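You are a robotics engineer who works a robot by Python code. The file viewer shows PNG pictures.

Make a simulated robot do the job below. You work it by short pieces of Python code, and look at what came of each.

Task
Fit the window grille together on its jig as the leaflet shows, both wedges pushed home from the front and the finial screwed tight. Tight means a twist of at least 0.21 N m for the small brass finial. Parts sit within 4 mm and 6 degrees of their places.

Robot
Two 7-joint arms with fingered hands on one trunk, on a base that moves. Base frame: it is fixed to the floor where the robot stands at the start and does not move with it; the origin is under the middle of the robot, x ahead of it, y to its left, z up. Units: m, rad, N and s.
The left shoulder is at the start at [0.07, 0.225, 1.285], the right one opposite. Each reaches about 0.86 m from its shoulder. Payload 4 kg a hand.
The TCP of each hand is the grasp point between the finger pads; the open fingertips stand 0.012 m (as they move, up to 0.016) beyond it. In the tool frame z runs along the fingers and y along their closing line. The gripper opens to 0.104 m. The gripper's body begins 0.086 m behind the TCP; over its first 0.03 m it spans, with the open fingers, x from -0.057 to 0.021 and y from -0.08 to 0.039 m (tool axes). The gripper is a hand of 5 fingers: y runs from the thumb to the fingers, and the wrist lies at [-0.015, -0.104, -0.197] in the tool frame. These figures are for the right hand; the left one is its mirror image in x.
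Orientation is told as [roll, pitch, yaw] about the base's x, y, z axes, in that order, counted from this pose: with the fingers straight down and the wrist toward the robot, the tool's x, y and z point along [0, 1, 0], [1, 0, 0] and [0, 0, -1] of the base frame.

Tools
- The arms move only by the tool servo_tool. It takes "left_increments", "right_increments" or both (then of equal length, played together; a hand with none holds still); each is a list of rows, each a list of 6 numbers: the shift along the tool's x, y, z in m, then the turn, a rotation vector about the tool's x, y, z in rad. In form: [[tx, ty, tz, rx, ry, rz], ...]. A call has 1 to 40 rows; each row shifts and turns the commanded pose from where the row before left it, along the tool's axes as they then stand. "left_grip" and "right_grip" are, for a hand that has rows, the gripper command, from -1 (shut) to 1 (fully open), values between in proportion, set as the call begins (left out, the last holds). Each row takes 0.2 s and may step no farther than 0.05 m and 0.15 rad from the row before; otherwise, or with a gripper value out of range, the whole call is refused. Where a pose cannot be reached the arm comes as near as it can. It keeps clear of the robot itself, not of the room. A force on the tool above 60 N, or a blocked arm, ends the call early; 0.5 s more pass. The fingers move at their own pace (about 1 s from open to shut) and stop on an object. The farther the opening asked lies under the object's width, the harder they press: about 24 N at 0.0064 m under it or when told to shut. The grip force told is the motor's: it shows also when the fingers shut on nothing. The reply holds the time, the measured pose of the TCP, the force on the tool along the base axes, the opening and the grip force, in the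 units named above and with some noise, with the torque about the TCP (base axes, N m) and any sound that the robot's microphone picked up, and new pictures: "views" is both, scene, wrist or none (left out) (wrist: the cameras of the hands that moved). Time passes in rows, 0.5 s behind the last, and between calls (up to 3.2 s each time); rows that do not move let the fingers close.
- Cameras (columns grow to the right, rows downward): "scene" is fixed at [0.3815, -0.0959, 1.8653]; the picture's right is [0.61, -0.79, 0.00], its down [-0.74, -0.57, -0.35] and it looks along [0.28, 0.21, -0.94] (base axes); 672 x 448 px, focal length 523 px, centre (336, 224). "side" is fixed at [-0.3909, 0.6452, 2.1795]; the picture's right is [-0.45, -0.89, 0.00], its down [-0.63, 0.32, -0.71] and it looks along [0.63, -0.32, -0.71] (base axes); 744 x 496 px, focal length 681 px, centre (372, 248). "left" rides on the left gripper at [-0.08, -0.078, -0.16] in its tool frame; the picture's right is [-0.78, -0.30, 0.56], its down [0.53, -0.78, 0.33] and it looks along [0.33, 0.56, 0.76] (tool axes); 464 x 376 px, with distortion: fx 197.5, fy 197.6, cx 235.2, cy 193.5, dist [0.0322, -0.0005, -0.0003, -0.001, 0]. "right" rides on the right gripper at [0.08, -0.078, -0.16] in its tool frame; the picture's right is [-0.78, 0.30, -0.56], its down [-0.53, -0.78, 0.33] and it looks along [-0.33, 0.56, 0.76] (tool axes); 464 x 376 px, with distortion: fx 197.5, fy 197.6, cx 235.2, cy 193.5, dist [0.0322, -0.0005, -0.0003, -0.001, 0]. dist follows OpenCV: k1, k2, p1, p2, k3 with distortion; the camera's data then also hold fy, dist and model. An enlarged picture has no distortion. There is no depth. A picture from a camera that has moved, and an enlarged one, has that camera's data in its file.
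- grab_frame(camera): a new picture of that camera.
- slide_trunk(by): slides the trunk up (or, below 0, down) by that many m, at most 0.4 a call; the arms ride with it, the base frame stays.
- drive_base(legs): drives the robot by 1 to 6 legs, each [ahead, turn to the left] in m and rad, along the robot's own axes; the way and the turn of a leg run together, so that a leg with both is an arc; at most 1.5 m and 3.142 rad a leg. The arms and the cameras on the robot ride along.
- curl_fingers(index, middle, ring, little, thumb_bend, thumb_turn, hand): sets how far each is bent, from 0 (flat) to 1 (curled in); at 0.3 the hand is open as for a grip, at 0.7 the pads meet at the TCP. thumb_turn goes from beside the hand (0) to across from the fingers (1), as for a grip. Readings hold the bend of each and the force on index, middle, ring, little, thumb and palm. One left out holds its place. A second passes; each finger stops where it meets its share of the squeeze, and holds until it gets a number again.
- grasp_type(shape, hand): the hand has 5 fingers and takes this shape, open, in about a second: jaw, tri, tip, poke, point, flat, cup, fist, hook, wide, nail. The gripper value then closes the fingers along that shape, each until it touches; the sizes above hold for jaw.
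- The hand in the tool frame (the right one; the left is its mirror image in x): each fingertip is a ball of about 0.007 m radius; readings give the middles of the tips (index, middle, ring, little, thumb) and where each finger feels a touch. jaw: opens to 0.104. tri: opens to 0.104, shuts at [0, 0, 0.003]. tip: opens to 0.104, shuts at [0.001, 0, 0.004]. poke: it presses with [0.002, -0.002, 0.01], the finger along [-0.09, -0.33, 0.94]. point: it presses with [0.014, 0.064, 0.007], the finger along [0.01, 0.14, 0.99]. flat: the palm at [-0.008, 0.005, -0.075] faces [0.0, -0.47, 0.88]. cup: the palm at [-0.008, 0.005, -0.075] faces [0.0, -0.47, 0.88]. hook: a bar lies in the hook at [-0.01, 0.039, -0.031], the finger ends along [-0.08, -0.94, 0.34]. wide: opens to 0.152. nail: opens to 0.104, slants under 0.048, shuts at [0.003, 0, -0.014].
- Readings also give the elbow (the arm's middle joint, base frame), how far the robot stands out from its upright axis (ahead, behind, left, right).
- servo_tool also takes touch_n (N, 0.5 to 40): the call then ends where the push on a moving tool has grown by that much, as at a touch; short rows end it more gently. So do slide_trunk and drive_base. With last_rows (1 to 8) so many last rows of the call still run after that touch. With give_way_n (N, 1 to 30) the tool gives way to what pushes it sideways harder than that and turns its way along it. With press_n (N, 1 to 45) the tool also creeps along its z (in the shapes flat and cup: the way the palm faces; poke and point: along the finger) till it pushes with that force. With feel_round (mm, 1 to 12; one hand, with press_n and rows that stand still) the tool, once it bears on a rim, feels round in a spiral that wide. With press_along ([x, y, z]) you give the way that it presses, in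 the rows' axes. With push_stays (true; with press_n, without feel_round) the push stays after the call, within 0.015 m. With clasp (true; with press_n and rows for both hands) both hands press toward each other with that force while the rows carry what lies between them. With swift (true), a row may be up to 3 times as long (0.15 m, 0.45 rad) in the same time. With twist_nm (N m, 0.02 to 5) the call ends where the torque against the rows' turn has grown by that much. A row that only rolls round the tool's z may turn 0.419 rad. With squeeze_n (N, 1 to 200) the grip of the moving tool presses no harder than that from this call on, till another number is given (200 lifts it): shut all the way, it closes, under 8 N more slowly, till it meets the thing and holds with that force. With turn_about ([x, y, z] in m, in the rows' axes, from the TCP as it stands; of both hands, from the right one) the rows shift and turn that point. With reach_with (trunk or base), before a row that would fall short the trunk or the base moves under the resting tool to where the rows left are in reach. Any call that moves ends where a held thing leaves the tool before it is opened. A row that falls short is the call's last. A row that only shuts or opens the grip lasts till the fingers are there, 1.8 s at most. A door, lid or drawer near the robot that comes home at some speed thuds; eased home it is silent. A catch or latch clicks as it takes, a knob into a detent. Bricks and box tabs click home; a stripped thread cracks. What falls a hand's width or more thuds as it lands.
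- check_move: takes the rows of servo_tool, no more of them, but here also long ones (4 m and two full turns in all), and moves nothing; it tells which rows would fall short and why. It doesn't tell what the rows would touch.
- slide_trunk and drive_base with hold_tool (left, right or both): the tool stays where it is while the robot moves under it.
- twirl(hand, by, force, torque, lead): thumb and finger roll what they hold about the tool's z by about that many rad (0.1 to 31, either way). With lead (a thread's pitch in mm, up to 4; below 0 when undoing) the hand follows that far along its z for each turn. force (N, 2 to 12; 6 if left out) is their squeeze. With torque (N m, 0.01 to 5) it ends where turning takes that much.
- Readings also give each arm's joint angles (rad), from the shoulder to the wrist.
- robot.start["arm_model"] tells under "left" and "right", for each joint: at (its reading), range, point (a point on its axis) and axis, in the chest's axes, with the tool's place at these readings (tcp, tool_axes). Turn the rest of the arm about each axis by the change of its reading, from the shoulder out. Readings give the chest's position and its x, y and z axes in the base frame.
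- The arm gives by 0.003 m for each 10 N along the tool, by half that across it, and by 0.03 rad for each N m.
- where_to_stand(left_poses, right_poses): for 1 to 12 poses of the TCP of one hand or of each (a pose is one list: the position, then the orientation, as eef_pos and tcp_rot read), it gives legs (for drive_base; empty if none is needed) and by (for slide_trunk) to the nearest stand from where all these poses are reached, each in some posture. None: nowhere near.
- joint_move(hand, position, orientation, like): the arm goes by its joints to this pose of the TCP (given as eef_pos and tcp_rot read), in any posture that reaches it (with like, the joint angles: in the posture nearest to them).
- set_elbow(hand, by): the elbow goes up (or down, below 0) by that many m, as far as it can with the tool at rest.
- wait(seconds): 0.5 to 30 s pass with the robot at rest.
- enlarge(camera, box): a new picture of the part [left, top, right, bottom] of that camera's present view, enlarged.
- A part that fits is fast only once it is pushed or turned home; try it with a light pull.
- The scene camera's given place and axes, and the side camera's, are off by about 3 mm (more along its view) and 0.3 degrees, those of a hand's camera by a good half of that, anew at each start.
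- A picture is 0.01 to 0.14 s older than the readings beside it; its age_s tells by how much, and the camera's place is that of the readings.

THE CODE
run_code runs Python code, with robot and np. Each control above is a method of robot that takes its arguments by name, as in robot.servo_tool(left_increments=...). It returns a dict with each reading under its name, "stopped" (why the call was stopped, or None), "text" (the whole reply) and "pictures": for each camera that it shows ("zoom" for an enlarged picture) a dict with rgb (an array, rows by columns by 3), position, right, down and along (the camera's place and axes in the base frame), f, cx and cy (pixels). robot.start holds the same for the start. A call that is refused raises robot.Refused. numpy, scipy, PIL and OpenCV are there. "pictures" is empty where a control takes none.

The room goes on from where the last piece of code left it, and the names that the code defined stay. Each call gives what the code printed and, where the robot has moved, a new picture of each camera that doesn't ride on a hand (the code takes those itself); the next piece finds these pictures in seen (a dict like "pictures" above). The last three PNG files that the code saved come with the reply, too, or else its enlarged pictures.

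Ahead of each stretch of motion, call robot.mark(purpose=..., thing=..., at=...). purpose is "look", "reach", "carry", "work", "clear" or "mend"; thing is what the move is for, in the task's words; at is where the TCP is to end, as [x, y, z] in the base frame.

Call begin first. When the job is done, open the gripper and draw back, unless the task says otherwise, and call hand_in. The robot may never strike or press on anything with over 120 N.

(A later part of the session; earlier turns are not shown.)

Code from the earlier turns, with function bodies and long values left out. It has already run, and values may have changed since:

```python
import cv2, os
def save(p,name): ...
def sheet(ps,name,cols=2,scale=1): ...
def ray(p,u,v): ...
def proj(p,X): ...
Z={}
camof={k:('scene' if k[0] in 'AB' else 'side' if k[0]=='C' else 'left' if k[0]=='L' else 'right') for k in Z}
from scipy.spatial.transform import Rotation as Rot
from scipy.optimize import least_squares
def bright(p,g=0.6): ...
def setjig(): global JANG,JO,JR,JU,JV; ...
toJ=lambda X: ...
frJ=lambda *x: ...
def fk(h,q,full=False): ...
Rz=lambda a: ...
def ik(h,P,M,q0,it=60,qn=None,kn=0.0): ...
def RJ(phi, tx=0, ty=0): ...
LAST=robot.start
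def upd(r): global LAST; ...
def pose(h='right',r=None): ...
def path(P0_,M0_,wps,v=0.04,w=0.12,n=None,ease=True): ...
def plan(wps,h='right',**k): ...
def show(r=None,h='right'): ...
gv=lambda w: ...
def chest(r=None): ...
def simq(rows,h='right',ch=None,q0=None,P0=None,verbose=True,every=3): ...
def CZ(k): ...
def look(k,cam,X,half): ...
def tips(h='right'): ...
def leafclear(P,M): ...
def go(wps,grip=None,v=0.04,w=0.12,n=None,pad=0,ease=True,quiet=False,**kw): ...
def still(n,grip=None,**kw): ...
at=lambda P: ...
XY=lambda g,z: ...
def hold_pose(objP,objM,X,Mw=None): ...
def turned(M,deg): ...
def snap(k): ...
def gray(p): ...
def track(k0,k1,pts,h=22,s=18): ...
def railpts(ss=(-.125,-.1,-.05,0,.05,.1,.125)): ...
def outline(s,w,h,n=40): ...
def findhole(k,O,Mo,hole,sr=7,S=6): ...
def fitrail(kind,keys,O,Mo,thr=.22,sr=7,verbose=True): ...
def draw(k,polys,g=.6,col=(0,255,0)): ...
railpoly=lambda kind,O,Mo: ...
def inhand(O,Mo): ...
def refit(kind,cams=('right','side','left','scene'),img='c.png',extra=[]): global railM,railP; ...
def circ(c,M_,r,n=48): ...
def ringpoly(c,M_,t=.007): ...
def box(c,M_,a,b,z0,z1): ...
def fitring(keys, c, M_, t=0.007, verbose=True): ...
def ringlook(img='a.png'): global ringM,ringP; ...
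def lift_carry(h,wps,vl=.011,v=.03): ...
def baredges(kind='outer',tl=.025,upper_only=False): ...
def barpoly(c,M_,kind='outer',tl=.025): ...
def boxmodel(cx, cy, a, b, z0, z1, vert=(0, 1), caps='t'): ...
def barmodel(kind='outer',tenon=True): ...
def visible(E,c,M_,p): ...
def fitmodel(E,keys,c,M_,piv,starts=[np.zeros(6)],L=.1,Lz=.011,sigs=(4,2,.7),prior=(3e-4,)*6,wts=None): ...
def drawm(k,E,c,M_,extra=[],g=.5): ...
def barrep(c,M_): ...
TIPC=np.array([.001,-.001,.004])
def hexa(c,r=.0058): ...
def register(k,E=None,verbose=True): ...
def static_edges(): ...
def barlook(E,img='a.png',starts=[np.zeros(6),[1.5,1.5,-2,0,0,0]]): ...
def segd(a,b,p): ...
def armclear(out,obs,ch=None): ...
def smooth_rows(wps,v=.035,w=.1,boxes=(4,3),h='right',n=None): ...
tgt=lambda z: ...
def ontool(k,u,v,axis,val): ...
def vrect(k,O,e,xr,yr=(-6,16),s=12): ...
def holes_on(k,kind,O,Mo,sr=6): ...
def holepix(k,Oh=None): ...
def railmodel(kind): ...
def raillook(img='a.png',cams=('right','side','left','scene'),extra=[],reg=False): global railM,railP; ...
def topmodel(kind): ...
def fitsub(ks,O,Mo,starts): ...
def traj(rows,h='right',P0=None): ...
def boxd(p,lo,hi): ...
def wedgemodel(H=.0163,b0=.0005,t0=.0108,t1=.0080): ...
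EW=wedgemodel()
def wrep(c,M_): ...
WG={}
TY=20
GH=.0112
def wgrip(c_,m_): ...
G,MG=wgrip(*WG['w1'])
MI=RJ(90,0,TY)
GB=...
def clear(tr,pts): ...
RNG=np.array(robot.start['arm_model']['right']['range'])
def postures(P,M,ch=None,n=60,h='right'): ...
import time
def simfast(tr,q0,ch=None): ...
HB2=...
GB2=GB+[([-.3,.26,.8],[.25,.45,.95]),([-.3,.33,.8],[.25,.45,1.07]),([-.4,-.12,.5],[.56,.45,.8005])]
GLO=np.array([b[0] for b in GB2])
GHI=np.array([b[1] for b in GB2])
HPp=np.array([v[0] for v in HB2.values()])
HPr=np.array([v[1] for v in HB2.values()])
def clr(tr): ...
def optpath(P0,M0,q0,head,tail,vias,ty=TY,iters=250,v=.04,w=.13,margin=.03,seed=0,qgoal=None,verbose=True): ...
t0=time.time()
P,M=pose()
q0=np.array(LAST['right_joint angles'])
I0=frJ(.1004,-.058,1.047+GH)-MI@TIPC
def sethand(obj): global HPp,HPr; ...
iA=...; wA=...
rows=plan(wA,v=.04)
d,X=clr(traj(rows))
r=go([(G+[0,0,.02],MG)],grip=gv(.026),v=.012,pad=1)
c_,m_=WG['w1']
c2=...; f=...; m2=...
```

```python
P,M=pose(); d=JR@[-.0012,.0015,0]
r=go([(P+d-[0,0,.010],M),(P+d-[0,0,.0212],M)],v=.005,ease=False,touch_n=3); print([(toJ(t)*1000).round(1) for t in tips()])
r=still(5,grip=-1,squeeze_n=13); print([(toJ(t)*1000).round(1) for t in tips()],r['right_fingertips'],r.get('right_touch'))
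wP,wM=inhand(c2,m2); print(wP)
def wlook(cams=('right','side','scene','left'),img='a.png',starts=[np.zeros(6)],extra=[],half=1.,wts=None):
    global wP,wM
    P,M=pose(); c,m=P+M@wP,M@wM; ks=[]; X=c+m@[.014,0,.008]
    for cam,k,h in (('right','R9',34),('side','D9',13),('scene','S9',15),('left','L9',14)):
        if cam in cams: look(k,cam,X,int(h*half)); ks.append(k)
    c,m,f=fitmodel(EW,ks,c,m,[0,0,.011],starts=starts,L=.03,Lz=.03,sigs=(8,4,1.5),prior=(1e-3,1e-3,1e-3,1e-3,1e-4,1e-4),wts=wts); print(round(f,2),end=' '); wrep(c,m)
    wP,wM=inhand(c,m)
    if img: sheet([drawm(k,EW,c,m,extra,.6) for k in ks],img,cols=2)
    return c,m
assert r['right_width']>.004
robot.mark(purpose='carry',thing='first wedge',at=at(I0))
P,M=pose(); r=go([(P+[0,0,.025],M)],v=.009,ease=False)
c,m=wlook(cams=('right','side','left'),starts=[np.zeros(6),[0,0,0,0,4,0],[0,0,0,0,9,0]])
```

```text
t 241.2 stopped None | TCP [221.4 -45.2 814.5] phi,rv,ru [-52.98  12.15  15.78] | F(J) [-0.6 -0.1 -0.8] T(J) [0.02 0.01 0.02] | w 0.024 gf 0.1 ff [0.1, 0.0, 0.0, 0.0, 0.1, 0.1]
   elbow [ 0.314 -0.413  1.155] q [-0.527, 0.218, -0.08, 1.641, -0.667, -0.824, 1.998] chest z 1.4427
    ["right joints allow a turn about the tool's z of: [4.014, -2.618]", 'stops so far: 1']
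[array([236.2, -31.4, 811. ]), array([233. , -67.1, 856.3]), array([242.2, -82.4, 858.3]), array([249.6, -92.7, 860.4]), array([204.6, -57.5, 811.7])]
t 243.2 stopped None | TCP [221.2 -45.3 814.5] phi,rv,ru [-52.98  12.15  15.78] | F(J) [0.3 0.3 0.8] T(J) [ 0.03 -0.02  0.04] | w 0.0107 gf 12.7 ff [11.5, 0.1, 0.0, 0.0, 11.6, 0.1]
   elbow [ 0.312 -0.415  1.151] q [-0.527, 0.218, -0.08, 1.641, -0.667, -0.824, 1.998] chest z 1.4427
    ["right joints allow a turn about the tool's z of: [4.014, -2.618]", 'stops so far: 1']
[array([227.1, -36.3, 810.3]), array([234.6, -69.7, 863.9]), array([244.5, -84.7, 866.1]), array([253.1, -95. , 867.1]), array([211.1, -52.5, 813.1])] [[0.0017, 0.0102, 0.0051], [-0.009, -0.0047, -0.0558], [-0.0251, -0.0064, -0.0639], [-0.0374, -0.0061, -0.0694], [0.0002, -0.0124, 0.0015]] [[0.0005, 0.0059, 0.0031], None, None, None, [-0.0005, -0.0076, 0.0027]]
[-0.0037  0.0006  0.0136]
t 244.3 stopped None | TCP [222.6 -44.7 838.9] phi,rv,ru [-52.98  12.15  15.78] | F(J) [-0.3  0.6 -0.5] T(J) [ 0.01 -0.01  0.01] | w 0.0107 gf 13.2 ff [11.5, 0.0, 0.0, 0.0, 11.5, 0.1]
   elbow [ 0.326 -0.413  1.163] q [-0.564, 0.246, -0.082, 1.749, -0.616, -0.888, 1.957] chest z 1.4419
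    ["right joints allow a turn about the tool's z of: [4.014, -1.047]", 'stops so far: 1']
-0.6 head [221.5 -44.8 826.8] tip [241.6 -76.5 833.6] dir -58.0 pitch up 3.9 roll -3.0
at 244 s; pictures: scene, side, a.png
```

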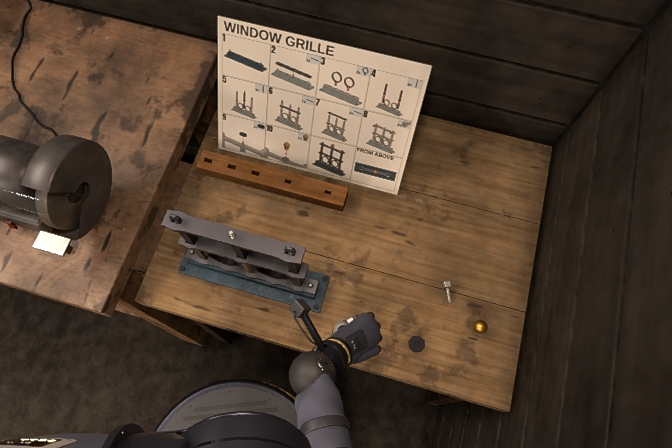

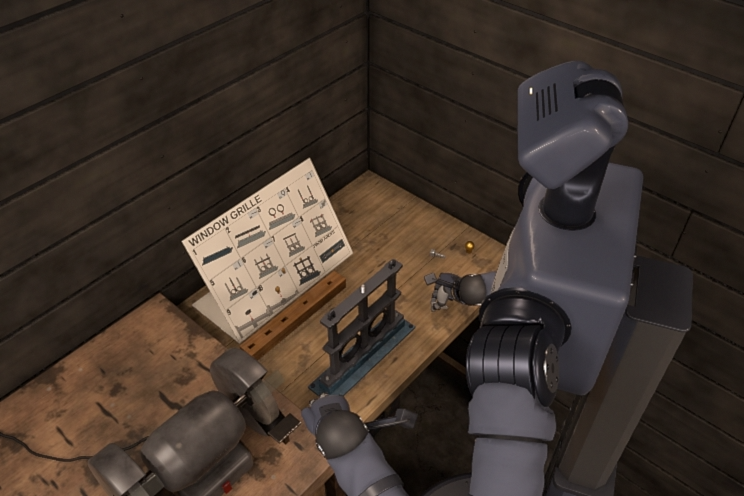

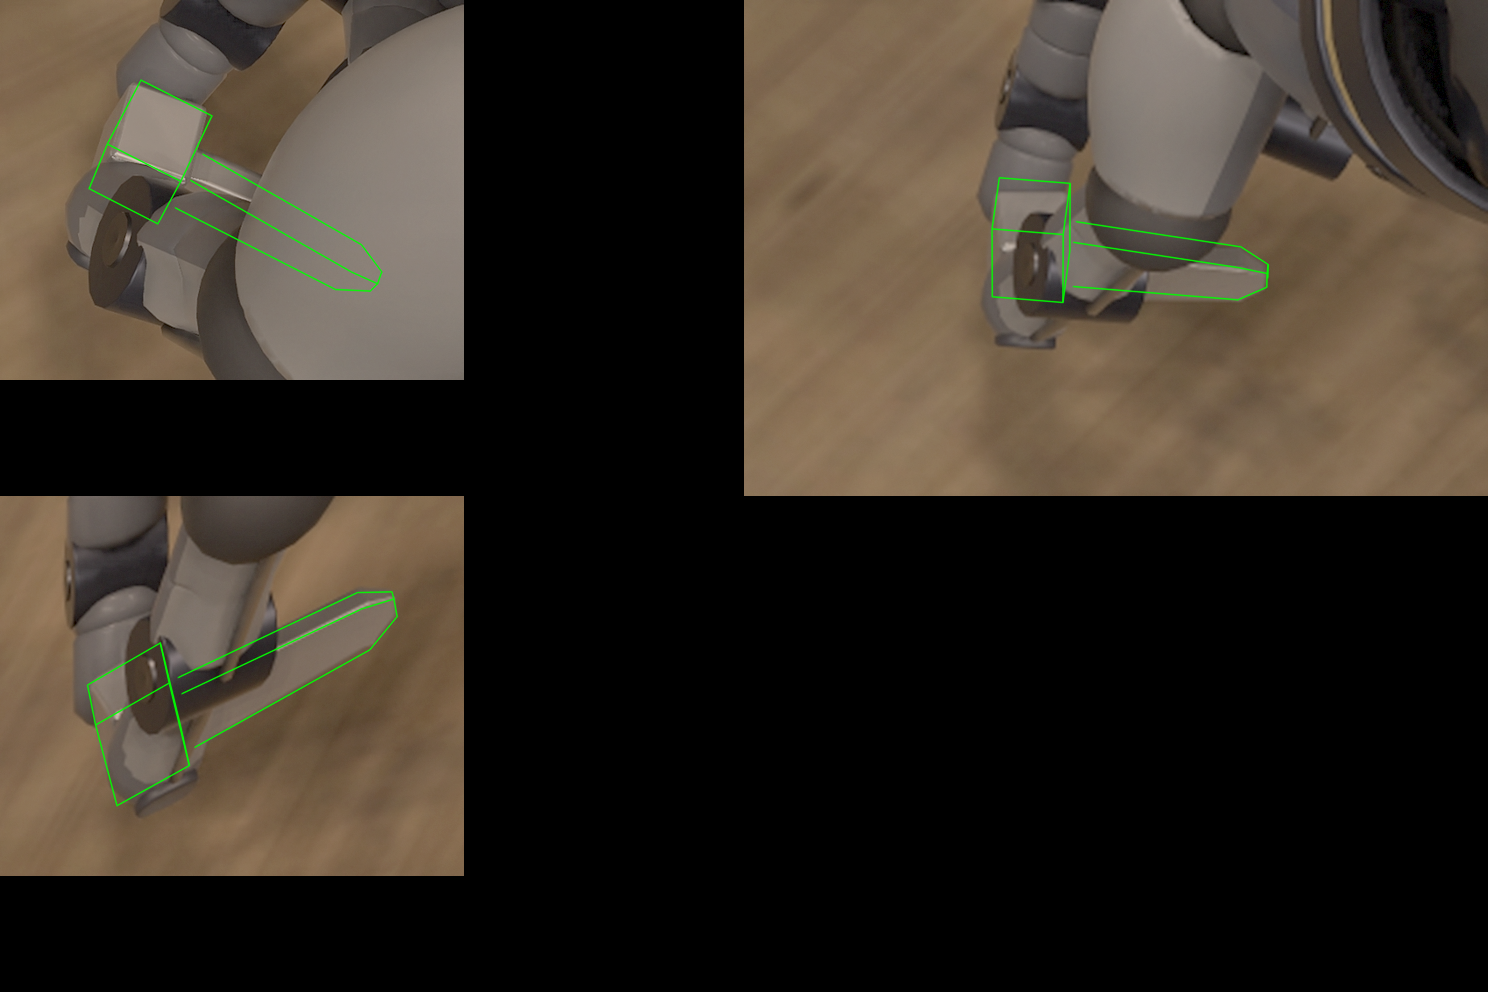

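```python
wP,wM=np.array([-.0040,-.0010,.0132]),RJ(0,0,TY).T@JR
MWI=JR@Rz(np.pi/2)
I0,MI=hold_pose(wP,wM,frJ(.1004,-.060,1.047),MWI); print(toJ(I0))
P,M=pose(); q0=np.array(LAST['right_joint angles']); sethand(True)
wC,iC=optpath(P,M,q0,[],[(I0+JR@[.008,-.006,.012],MI),(I0,MI)],[[.205,.011,.987,-50,10],[.15,.029,1.122,52,23]],iters=350,qgoal=np.array([.2,.8,-.3,1.95,1.45,-1.45,-.72]),w=.135)
rows=smooth_rows(wC,v=.04,w=.135,boxes=(2,)); print(len(rows),np.abs(np.array(rows)).max(0).round(3)); out=simq(rows); d,X=clr(traj(rows)); print((d*1000).round(0)); print(robot.check_move(right_increments=rows)['text'][:300])
```

```text
[ 0.0994 -0.0592  1.0608]
0.894 [[0.217, 0.006, 0.986, -58.986, 9.98], [0.122, 0.074, 1.17, 42.559, 23.888]] {'L': np.float64(0.569), 'n': 24, 'err': np.float64(0.0001), 'mg': array([0.61, 0.67, 2.33, 0.17, 1.29, 0.41, 1.17]), 'elb': np.float64(0.445), 'clr': np.float64(0.0), 'q': array([-0.03,  0.88, -0.21,  1.99,  1.51, -1.38, -0.66])}
25 [0.025 0.015 0.036 0.05  0.043 0.127]
   0 tcp [ 0.222 -0.037  0.86 ] elb [ 0.328 -0.413  1.16 ] umax 0.431 sw 32 q [-0.56  0.26 -0.08  1.83 -0.56 -0.98  1.89] err 0.0
   3 tcp [0.218 0.002 0.974] elb [ 0.318 -0.364  1.141] umax 0.442 sw 24 q [-0.39  0.28 -0.03  2.13 -0.39 -1.52  1.6 ] err 0.0
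   6 tcp [0.206 0.026 1.04 ] elb [ 0.361 -0.332  1.158] umax 0.473 sw 36 q [-0.37  0.45  0.05  2.29 -0.09 -1.53  1.34] err 0.0
   9 tcp [0.183 0.046 1.096] elb [ 0.407 -0.291  1.189] umax 0.494 sw 47 q [-0.34  0.65  0.17  2.34  0.34 -1.42  1.08] err 0.0
   12 tcp [0.155 0.063 1.139] elb [ 0.436 -0.245  1.223] umax 0.5 sw 54 q [-0.25  0.82  0.23  2.27  0.79 -1.29  0.78] err 0.0
   15 tcp [0.132 0.072 1.165] elb [ 0.445 -0.202  1.251] umax 0.493 sw 58 q [-0.1   0.95  0.17  2.11  1.2  -1.21  0.38] err 0.0
   18 tcp [0.12  0.06  1.164] elb [ 0.438 -0.175  1.258] umax 0.481 sw 59 q [ 0.04  0.97  0.05  1.97  1.5  -1.27 -0.06] err 0.0
   21 tcp [ 0.115 -0.028  1.119] elb [ 0.445 -0.203  1.251] umax 0.482 sw 63 q [-0.11  0.96  0.01  2.07  1.57 -1.32 -0.4 ] err 0.0
   24 tcp [ 0.099 -0.059  1.061] elb [ 0.423 -0.198  1.227] umax 0.457 sw 61 q [-0.03  0.88 -0.21  1.99  1.51 -1.38 -0.66] err 0.0
[ 22.  24.  37.  42.  43.  55.  54.  54.  58.  64.  70.  78.  86.  93.  97. 101. 103. 102.  91.  67.  38.  16.  17.  15.  13.]
every row is in reach
right fingertips at the last pose, as now bent (base frame): [[0.48, 0.107, 1.058], [0.514, 0.106, 1.114], [0.53, 0.111, 1.114], [0.543, 0.115, 1.114], [0.49, 0.087, 1.059]]
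at 244 s; pictures: scene, side
```

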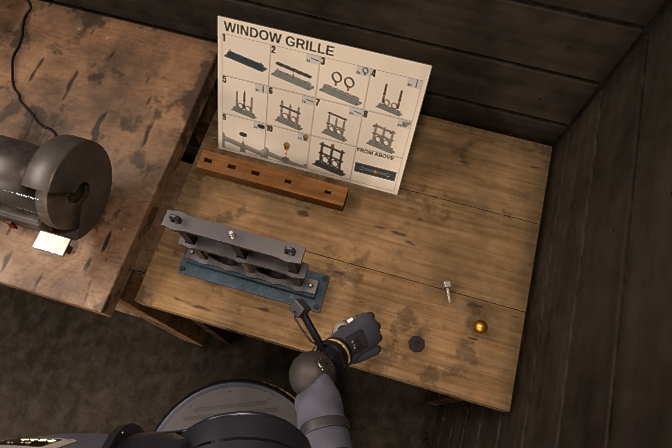

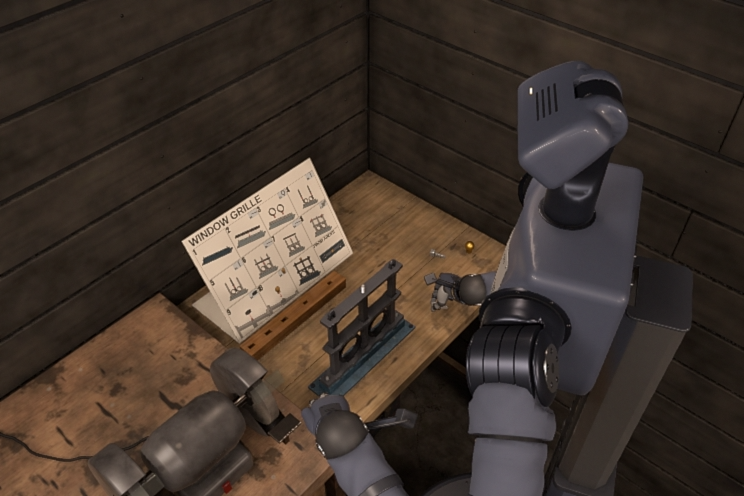

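```python
r=upd(robot.servo_tool(right_increments=rows)); show(r); print(r['right_fingertips'],r.get('right_touch'))
def holepoly(u_): 
    return [np.array([frJ(u_+x,-.0037,1.045+z) for x,z in [(-.0029,0),(.0029,0),(.0029,.0102),(-.0029,.0102),(-.0029,0)]]),np.array([frJ(u_+x,-.0037,1.045+z) for x,z in [(-.008,0),(-.008,.015),(.008,.015),(.008,0)]])]
P,M=pose(); X=frJ(.1004,-.03,1.052)
look('R9','right',X,50); look('D9','side',X,22); look('S9','scene',X,24); look('L9','left',X,22)
c,m=P+M@wP,M@wM; wrep(c,m)
sheet([drawm(k,EW,c,m,holepoly(.1004),.55) for k in ['R9','D9','S9','L9']],'a.png',cols=2,scale=1.25)
```

```text
t 249.8 stopped None | TCP [  99.8  -61.  1063. ] phi,rv,ru [ 89.99   0.19 -20.  ] | F(J) [ 0.5 -1.3 -1.2] T(J) [-0.03 -0.01  0.01] | w 0.0103 gf 12.7 ff [10.6, 0.2, 0.0, 0.0, 10.5, 0.0]
   elbow [ 0.424 -0.197  1.226] q [-0.044, 0.878, -0.195, 1.998, 1.515, -1.375, -0.658] chest z 1.4423
    ["right joints allow a turn about the tool's z of: [1.745, -2.793]", 'stops so far: 1']
[[0.0017, 0.0102, 0.0051], [-0.0094, -0.0028, -0.059], [-0.0254, -0.0042, -0.0648], [-0.0365, -0.0057, -0.0702], [0.0002, -0.0124, 0.0015]] [[0.0008, 0.0073, 0.0022], None, None, None, [0.0001, -0.0071, 0.0023]]
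head [ 100.7  -61.8 1049.2] tip [ 100.8  -23.8 1053.4] dir 89.9 pitch up 0.0 roll 0.2
at 250 s; pictures: scene, side, a.png
```

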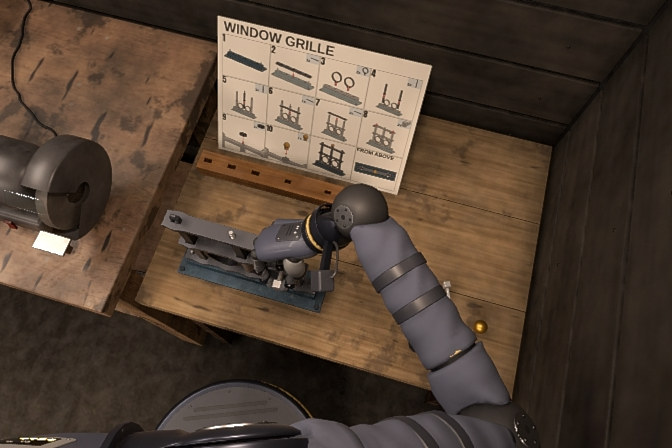

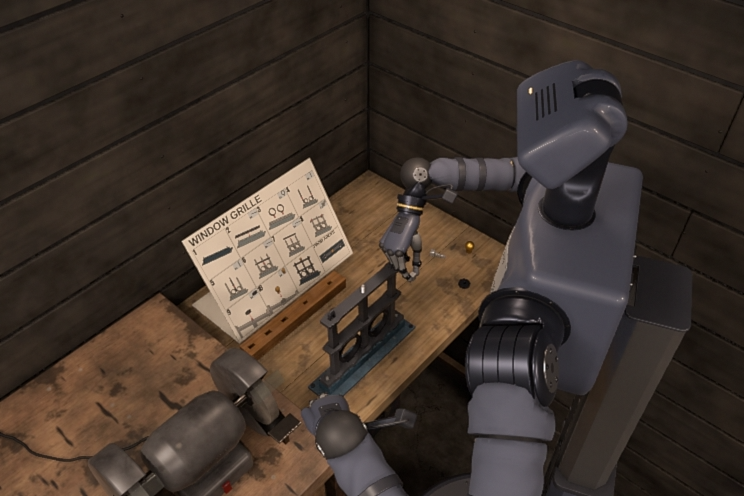

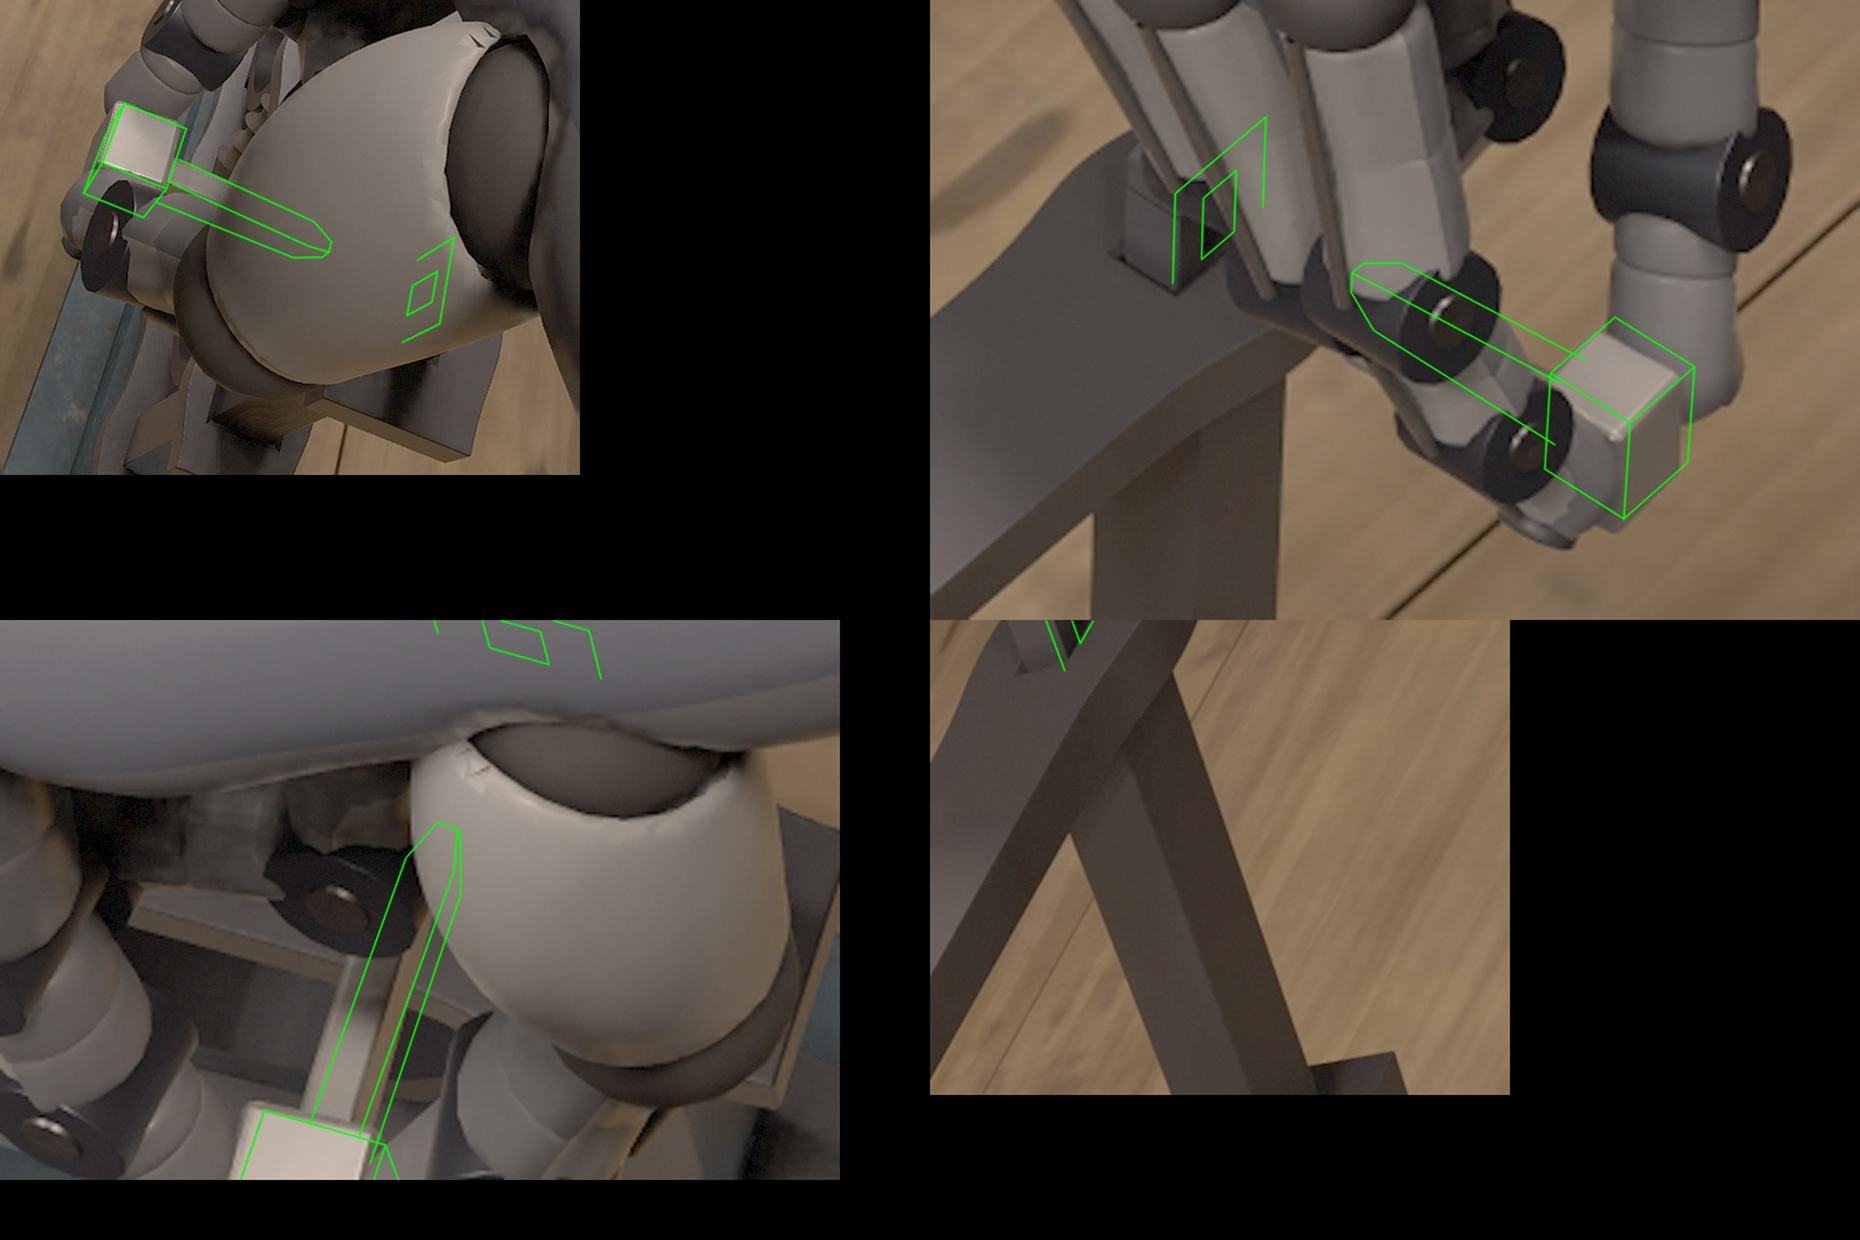

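```python
c,m=wlook(cams=('right','side','scene'),half=.85,extra=holepoly(.1004),starts=[np.zeros(6),[0,1,-1,0,0,1],[0,1.5,-1.5,0,1,0]])
p=robot.grab_frame(camera='left')['pictures']['left']; save(bright(p,.6),'b.png')
print(proj(CZ('L9'),c), toJ(pose('left')[0]), toJ(Z['L9']['position']))
```

```text
-0.68 head [ 100.2  -63.8 1047.1] tip [  96.8  -25.9 1043.2] dir 94.9 pitch up -12.3 roll -2.5
[400.8916 -93.5167] [-0.3299 -0.2431  1.1247] [-0.3045 -0.3523  1.2858]
at 250 s; pictures: a.png, b.png
```

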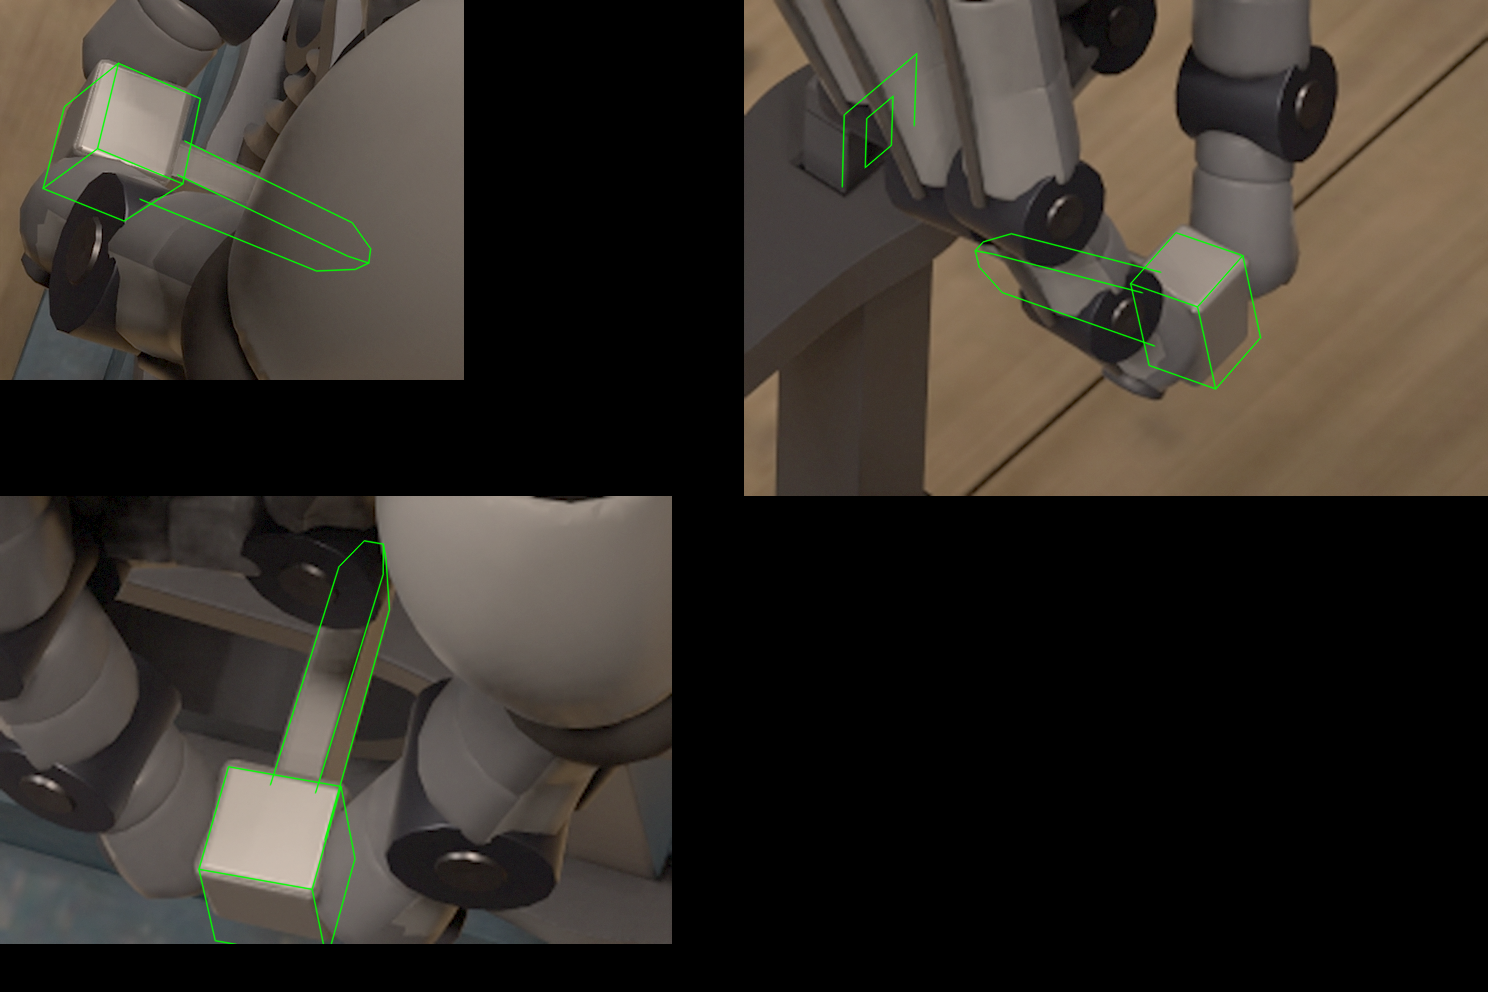

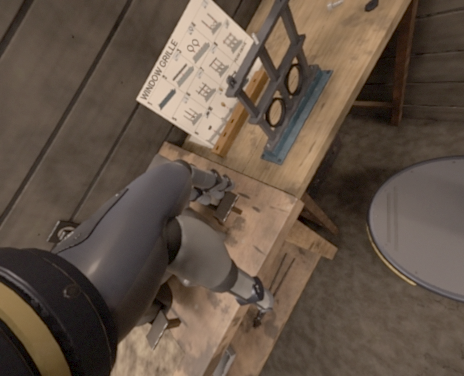

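```python
P,M=pose(); wP,wM=np.array([-.0040,-.0010,.0132]),RJ(0,0,TY).T@JR; c,m=P+M@wP,M@wM
look('D9','side',c+[0,0,.008],8); look('S9','scene',c+m@[.01,0,.008],13); look('R9','right',c+m@[.005,0,.01],20)
def gridim(k,s=1.3,g=.6,st=50):
    im=cv2.resize(np.asarray(bright(Z[k],g)['rgb']),None,fx=s,fy=s,interpolation=cv2.INTER_CUBIC).copy()
    for x in range(0,Z[k]['rgb'].shape[1],st):
        for y in range(0,Z[k]['rgb'].shape[0],st):
            cv2.circle(im,(int(x*s),int(y*s)),1,(0,255,255),-1)
            if y==0: cv2.putText(im,str(x),(int(x*s),12),0,.4,(255,255,0),1)
            if x==0: cv2.putText(im,str(y),(0,int(y*s)),0,.4,(255,255,0),1)
    return {'rgb':im}
sheet([gridim(k) for k in ('D9','S9','R9','D_w1')],'a.png',cols=2)
```

```text
at 250 s; pictures: a.png
```

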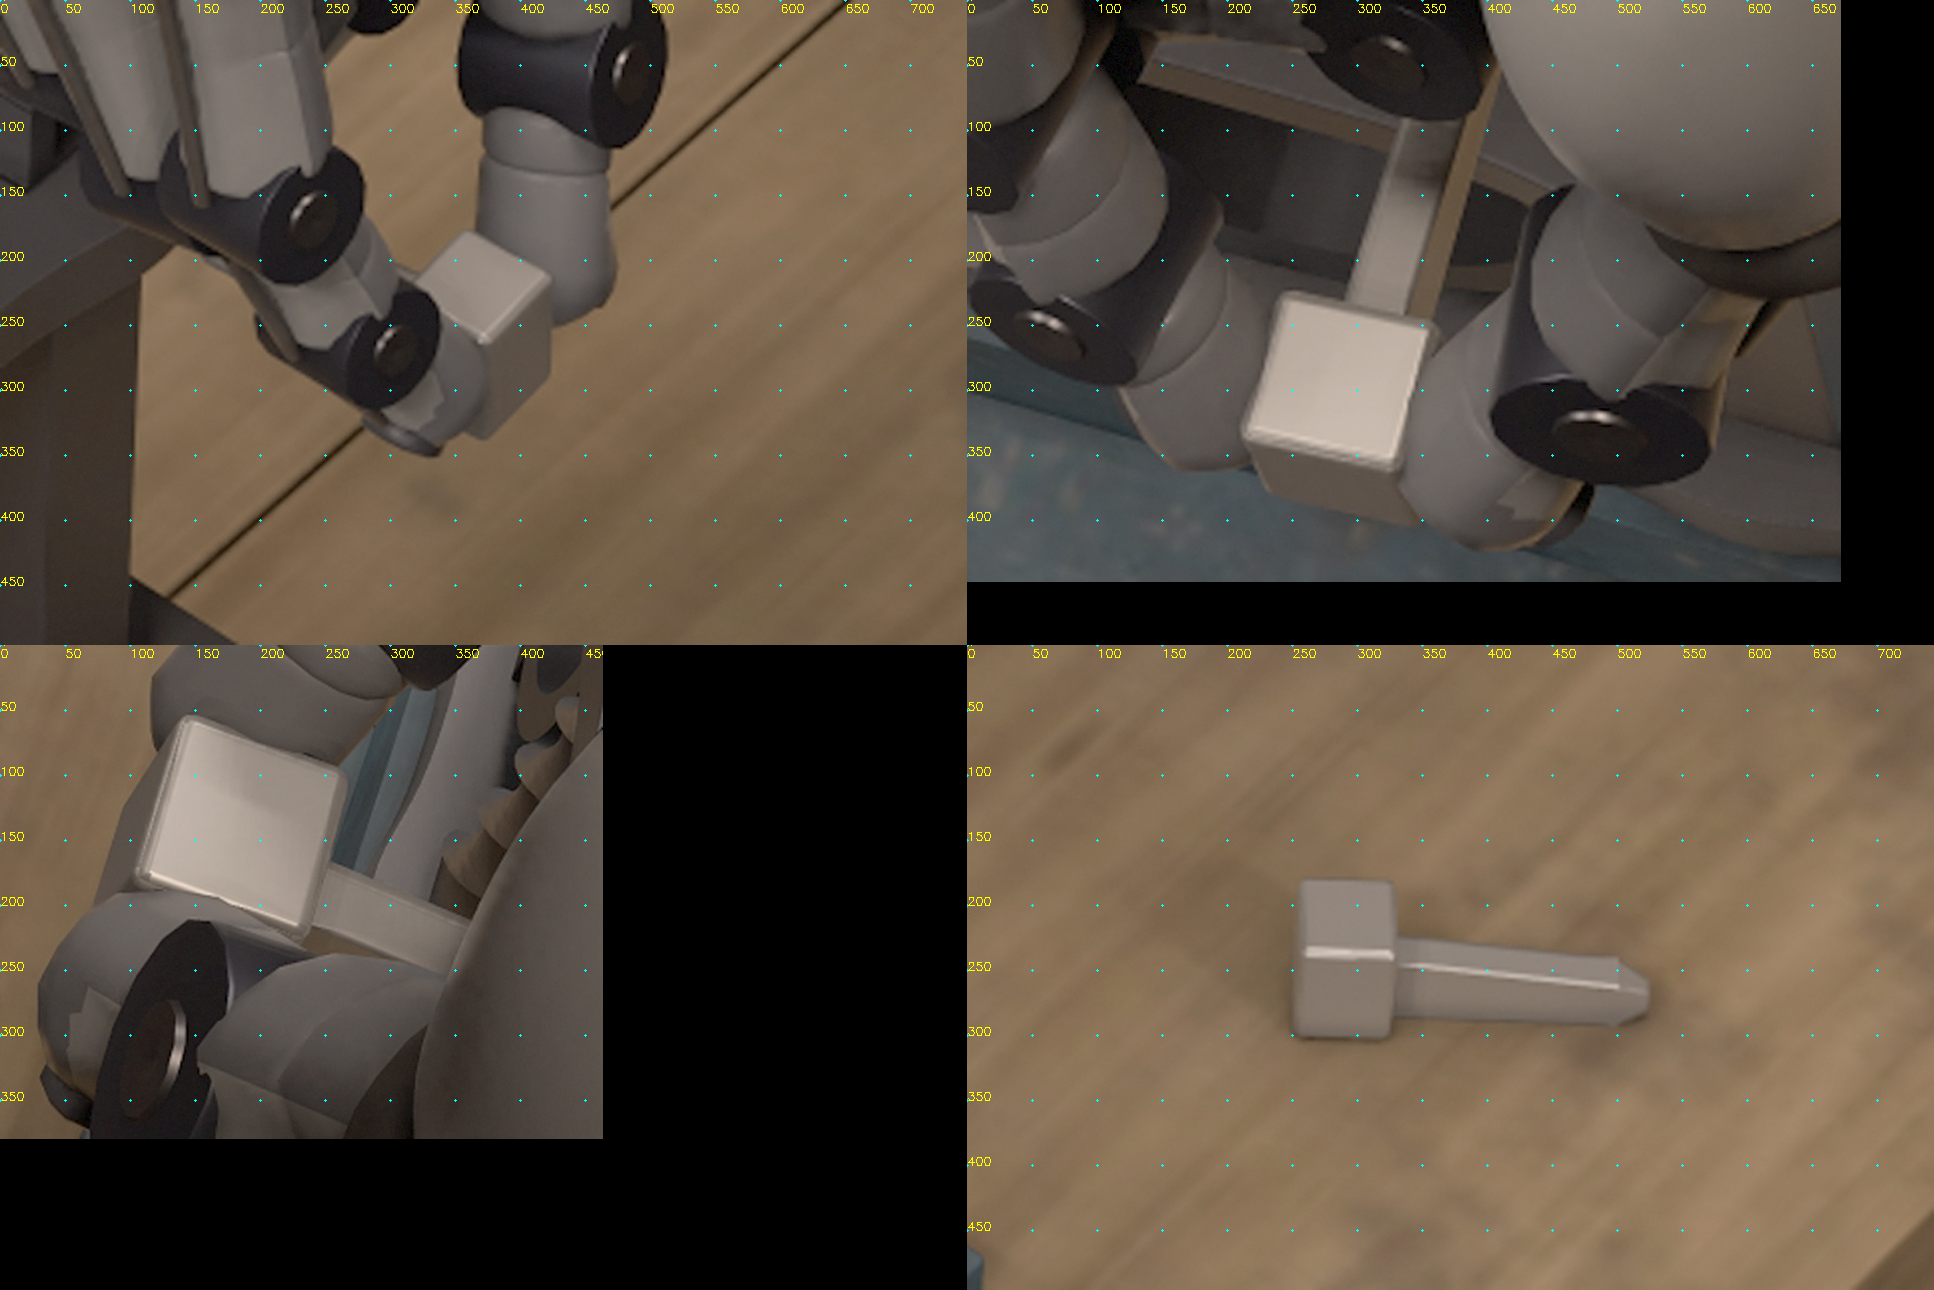

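```python
def solvew(pts,lines,c,m,H=.0160,verbose=True):
    a=.0056; CN={'FL':[a,a,H-.0004],'FR':[a,-a,H-.0004],'RL':[-a,a,H-.0004],'RR':[-a,-a,H-.0004],'bRL':[-a,a,.0004],'bRR':[-a,-a,.0004],'bFL':[a,a,.0004],'bFR':[a,-a,.0004],'tip':[.038,0,.0046]}
    LN={'tL':([.007,.0022,.0108],[.0335,.0022,.008]),'tR':([.007,-.0022,.0108],[.0335,-.0022,.008]),'bL':([.007,.0023,.0015],[.0335,.0023,.0015]),'bR':([.007,-.0023,.0015],[.0335,-.0023,.0015])}
    ks=sorted({p[0] for p in pts+lines})
    def res(x):
        m2=m@Rot.from_rotvec(x[3:6]).as_matrix(); c2=c+x[:3]; r=[]
        off={k:x[6+3*i:9+3*i] for i,k in enumerate(ks)}
        for k,n,u,v in pts:
            o,d=ray(CZ(k),u,v); e=c2+off[k]+m2@CN[n]-o; r+=list((e-d*(e@d))/.00025)
        for k,n,u,v in lines:
            o,d=ray(CZ(k),u,v); A_,B_=[c2+off[k]+m2@np.array(p) for p in LN[n]]; nn=np.cross(d,B_-A_); r.append((A_-o)@nn/np.linalg.norm(nn)/.00015)
        for k in ks: r+=list(off[k]/{'right':.0015,'left':.002,'side':.0005,'scene':.0004}[camof[k]])
        return np.r_[r,x[3:6]/.3]
    s=least_squares(res,np.zeros(6+3*len(ks)),loss='soft_l1',x_scale=.001); x=s.x
    c2,m2=c+x[:3],m@Rot.from_rotvec(x[3:6]).as_matrix()
    if verbose: print('cost',round(s.cost,1),{k:((JR.T@x[6+3*i:9+3*i])*1000).round(1) for i,k in enumerate(ks)}); wrep(c2,m2)
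    return c2,m2
def PP(k,ox,oy,L,s=1.3): return [(k,n,(u-ox)/s,(v-oy)/s) for n,u,v in L]
pts=PP('D9',0,0,[('FR',470,231),('RR',549,280),('RL',483,340),('bRR',550,371),('bRL',485,438)])+PP('S9',967,0,[('FL',1284,294),('FR',1434,324),('RR',1394,469),('RL',1246,433),('bRL',1269,494)])+PP('R9',0,645,[('RL',186,718),('FL',344,769),('FR',304,936),('RR',139,877)])
lines=PP('S9',967,0,[('tL',1347,301),('tL',1401,118),('tR',1407,312),('tR',1461,124),('bR',1437,315),('bR',1496,90)])+PP('R9',0,645,[('tL',327,866),('tL',470,922),('tR',315,923),('tR',445,974)])
c,m=solvew(pts,lines,c,m); wP,wM=inhand(c,m); print(wP)
sheet([drawm(k,EW,c,m,[],.6) for k in ['D9','S9','R9']],'a.png',cols=3,scale=.85)
```

```text
cost 22.5 {'D9': array([-0.2, -0.1, -0.2]), 'R9': array([ 1.1, -1.7,  0.7]), 'S9': array([0.1, 0.2, 0.1])}
head [ 100.   -61.3 1047.9] tip [  98.1  -23.3 1051. ] dir 92.6 pitch up -1.7 roll -2.4
[-0.0049 -0.0003  0.0143]
at 250 s; pictures: a.png
```

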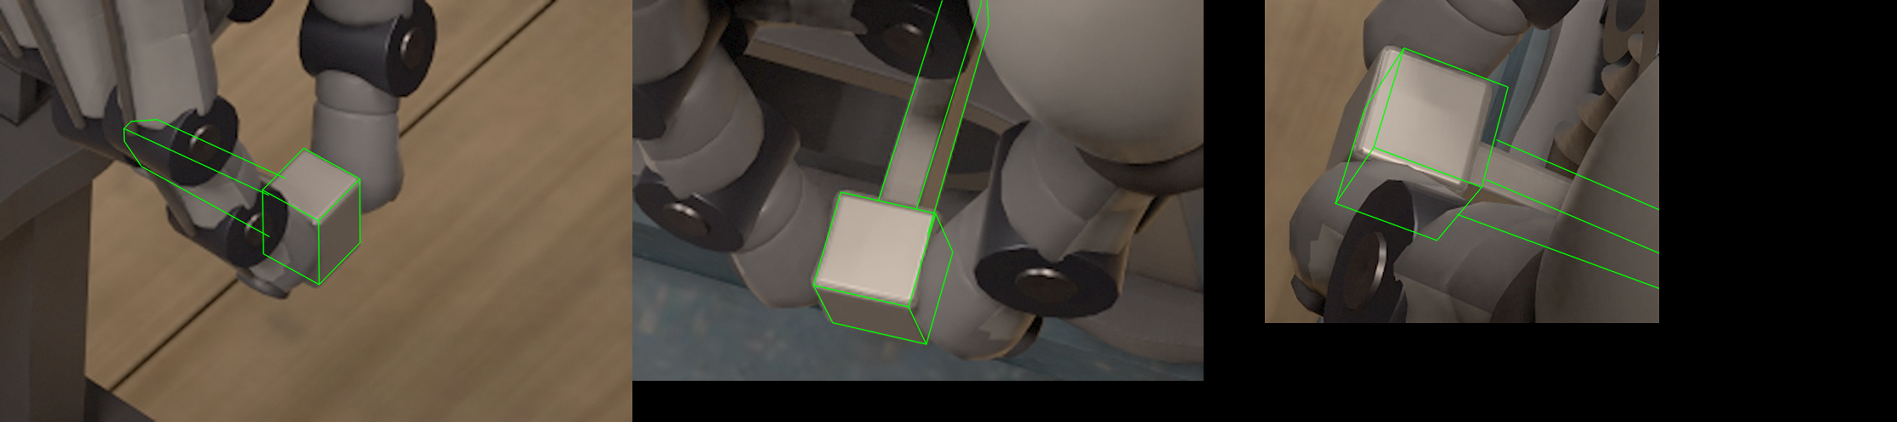

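```python
IW=lambda u_,v_,z_: hold_pose(wP,wM,frJ(u_,v_,z_),MWI)
robot.mark(purpose='work',thing='first wedge',at=at(IW(.1005,-.010,1.046)[0]))
r=go([IW(.1005,-.050,1.0465),IW(.1005,-.027,1.0463)],v=.0045,w=.03,ease=False,touch_n=3)
P,M=pose(); c,m=P+M@wP,M@wM; wrep(c,m)
look('D9','side',c+m@[.01,0,.008],13); look('S9','scene',c+m@[.01,0,.008],15); look('R9','right',c+m@[.005,0,.01],34); look('L9','left',c+m@[.0,0,.0],22)
sheet([drawm(k,EW,c,m,holepoly(.1004),.55) for k in ['D9','S9','R9','L9']],'a.png',cols=2,scale=1.2)
```

```text
t 251.8 stopped None | TCP [ 100.2  -26.8 1059.7] phi,rv,ru [ 88.44   3.22 -18.06] | F(J) [ 0.7 -0.4  0.6] T(J) [ 0.01  0.01 -0.03] | w 0.0103 gf 12.9 ff [10.6, 0.1, 0.0, 0.0, 10.8, 0.0]
   elbow [ 0.416 -0.192  1.225] q [-0.002, 0.859, -0.178, 1.908, 1.538, -1.356, -0.726] chest z 1.4423
    ["right joints allow a turn about the tool's z of: [1.92, -2.793]", 'stops so far: 1']
head [  99.8  -26.6 1044.6] tip [  99.7   11.3 1049. ] dir 90.2 pitch up 0.3 roll -0.0
at 252 s; pictures: scene, side, a.png
```

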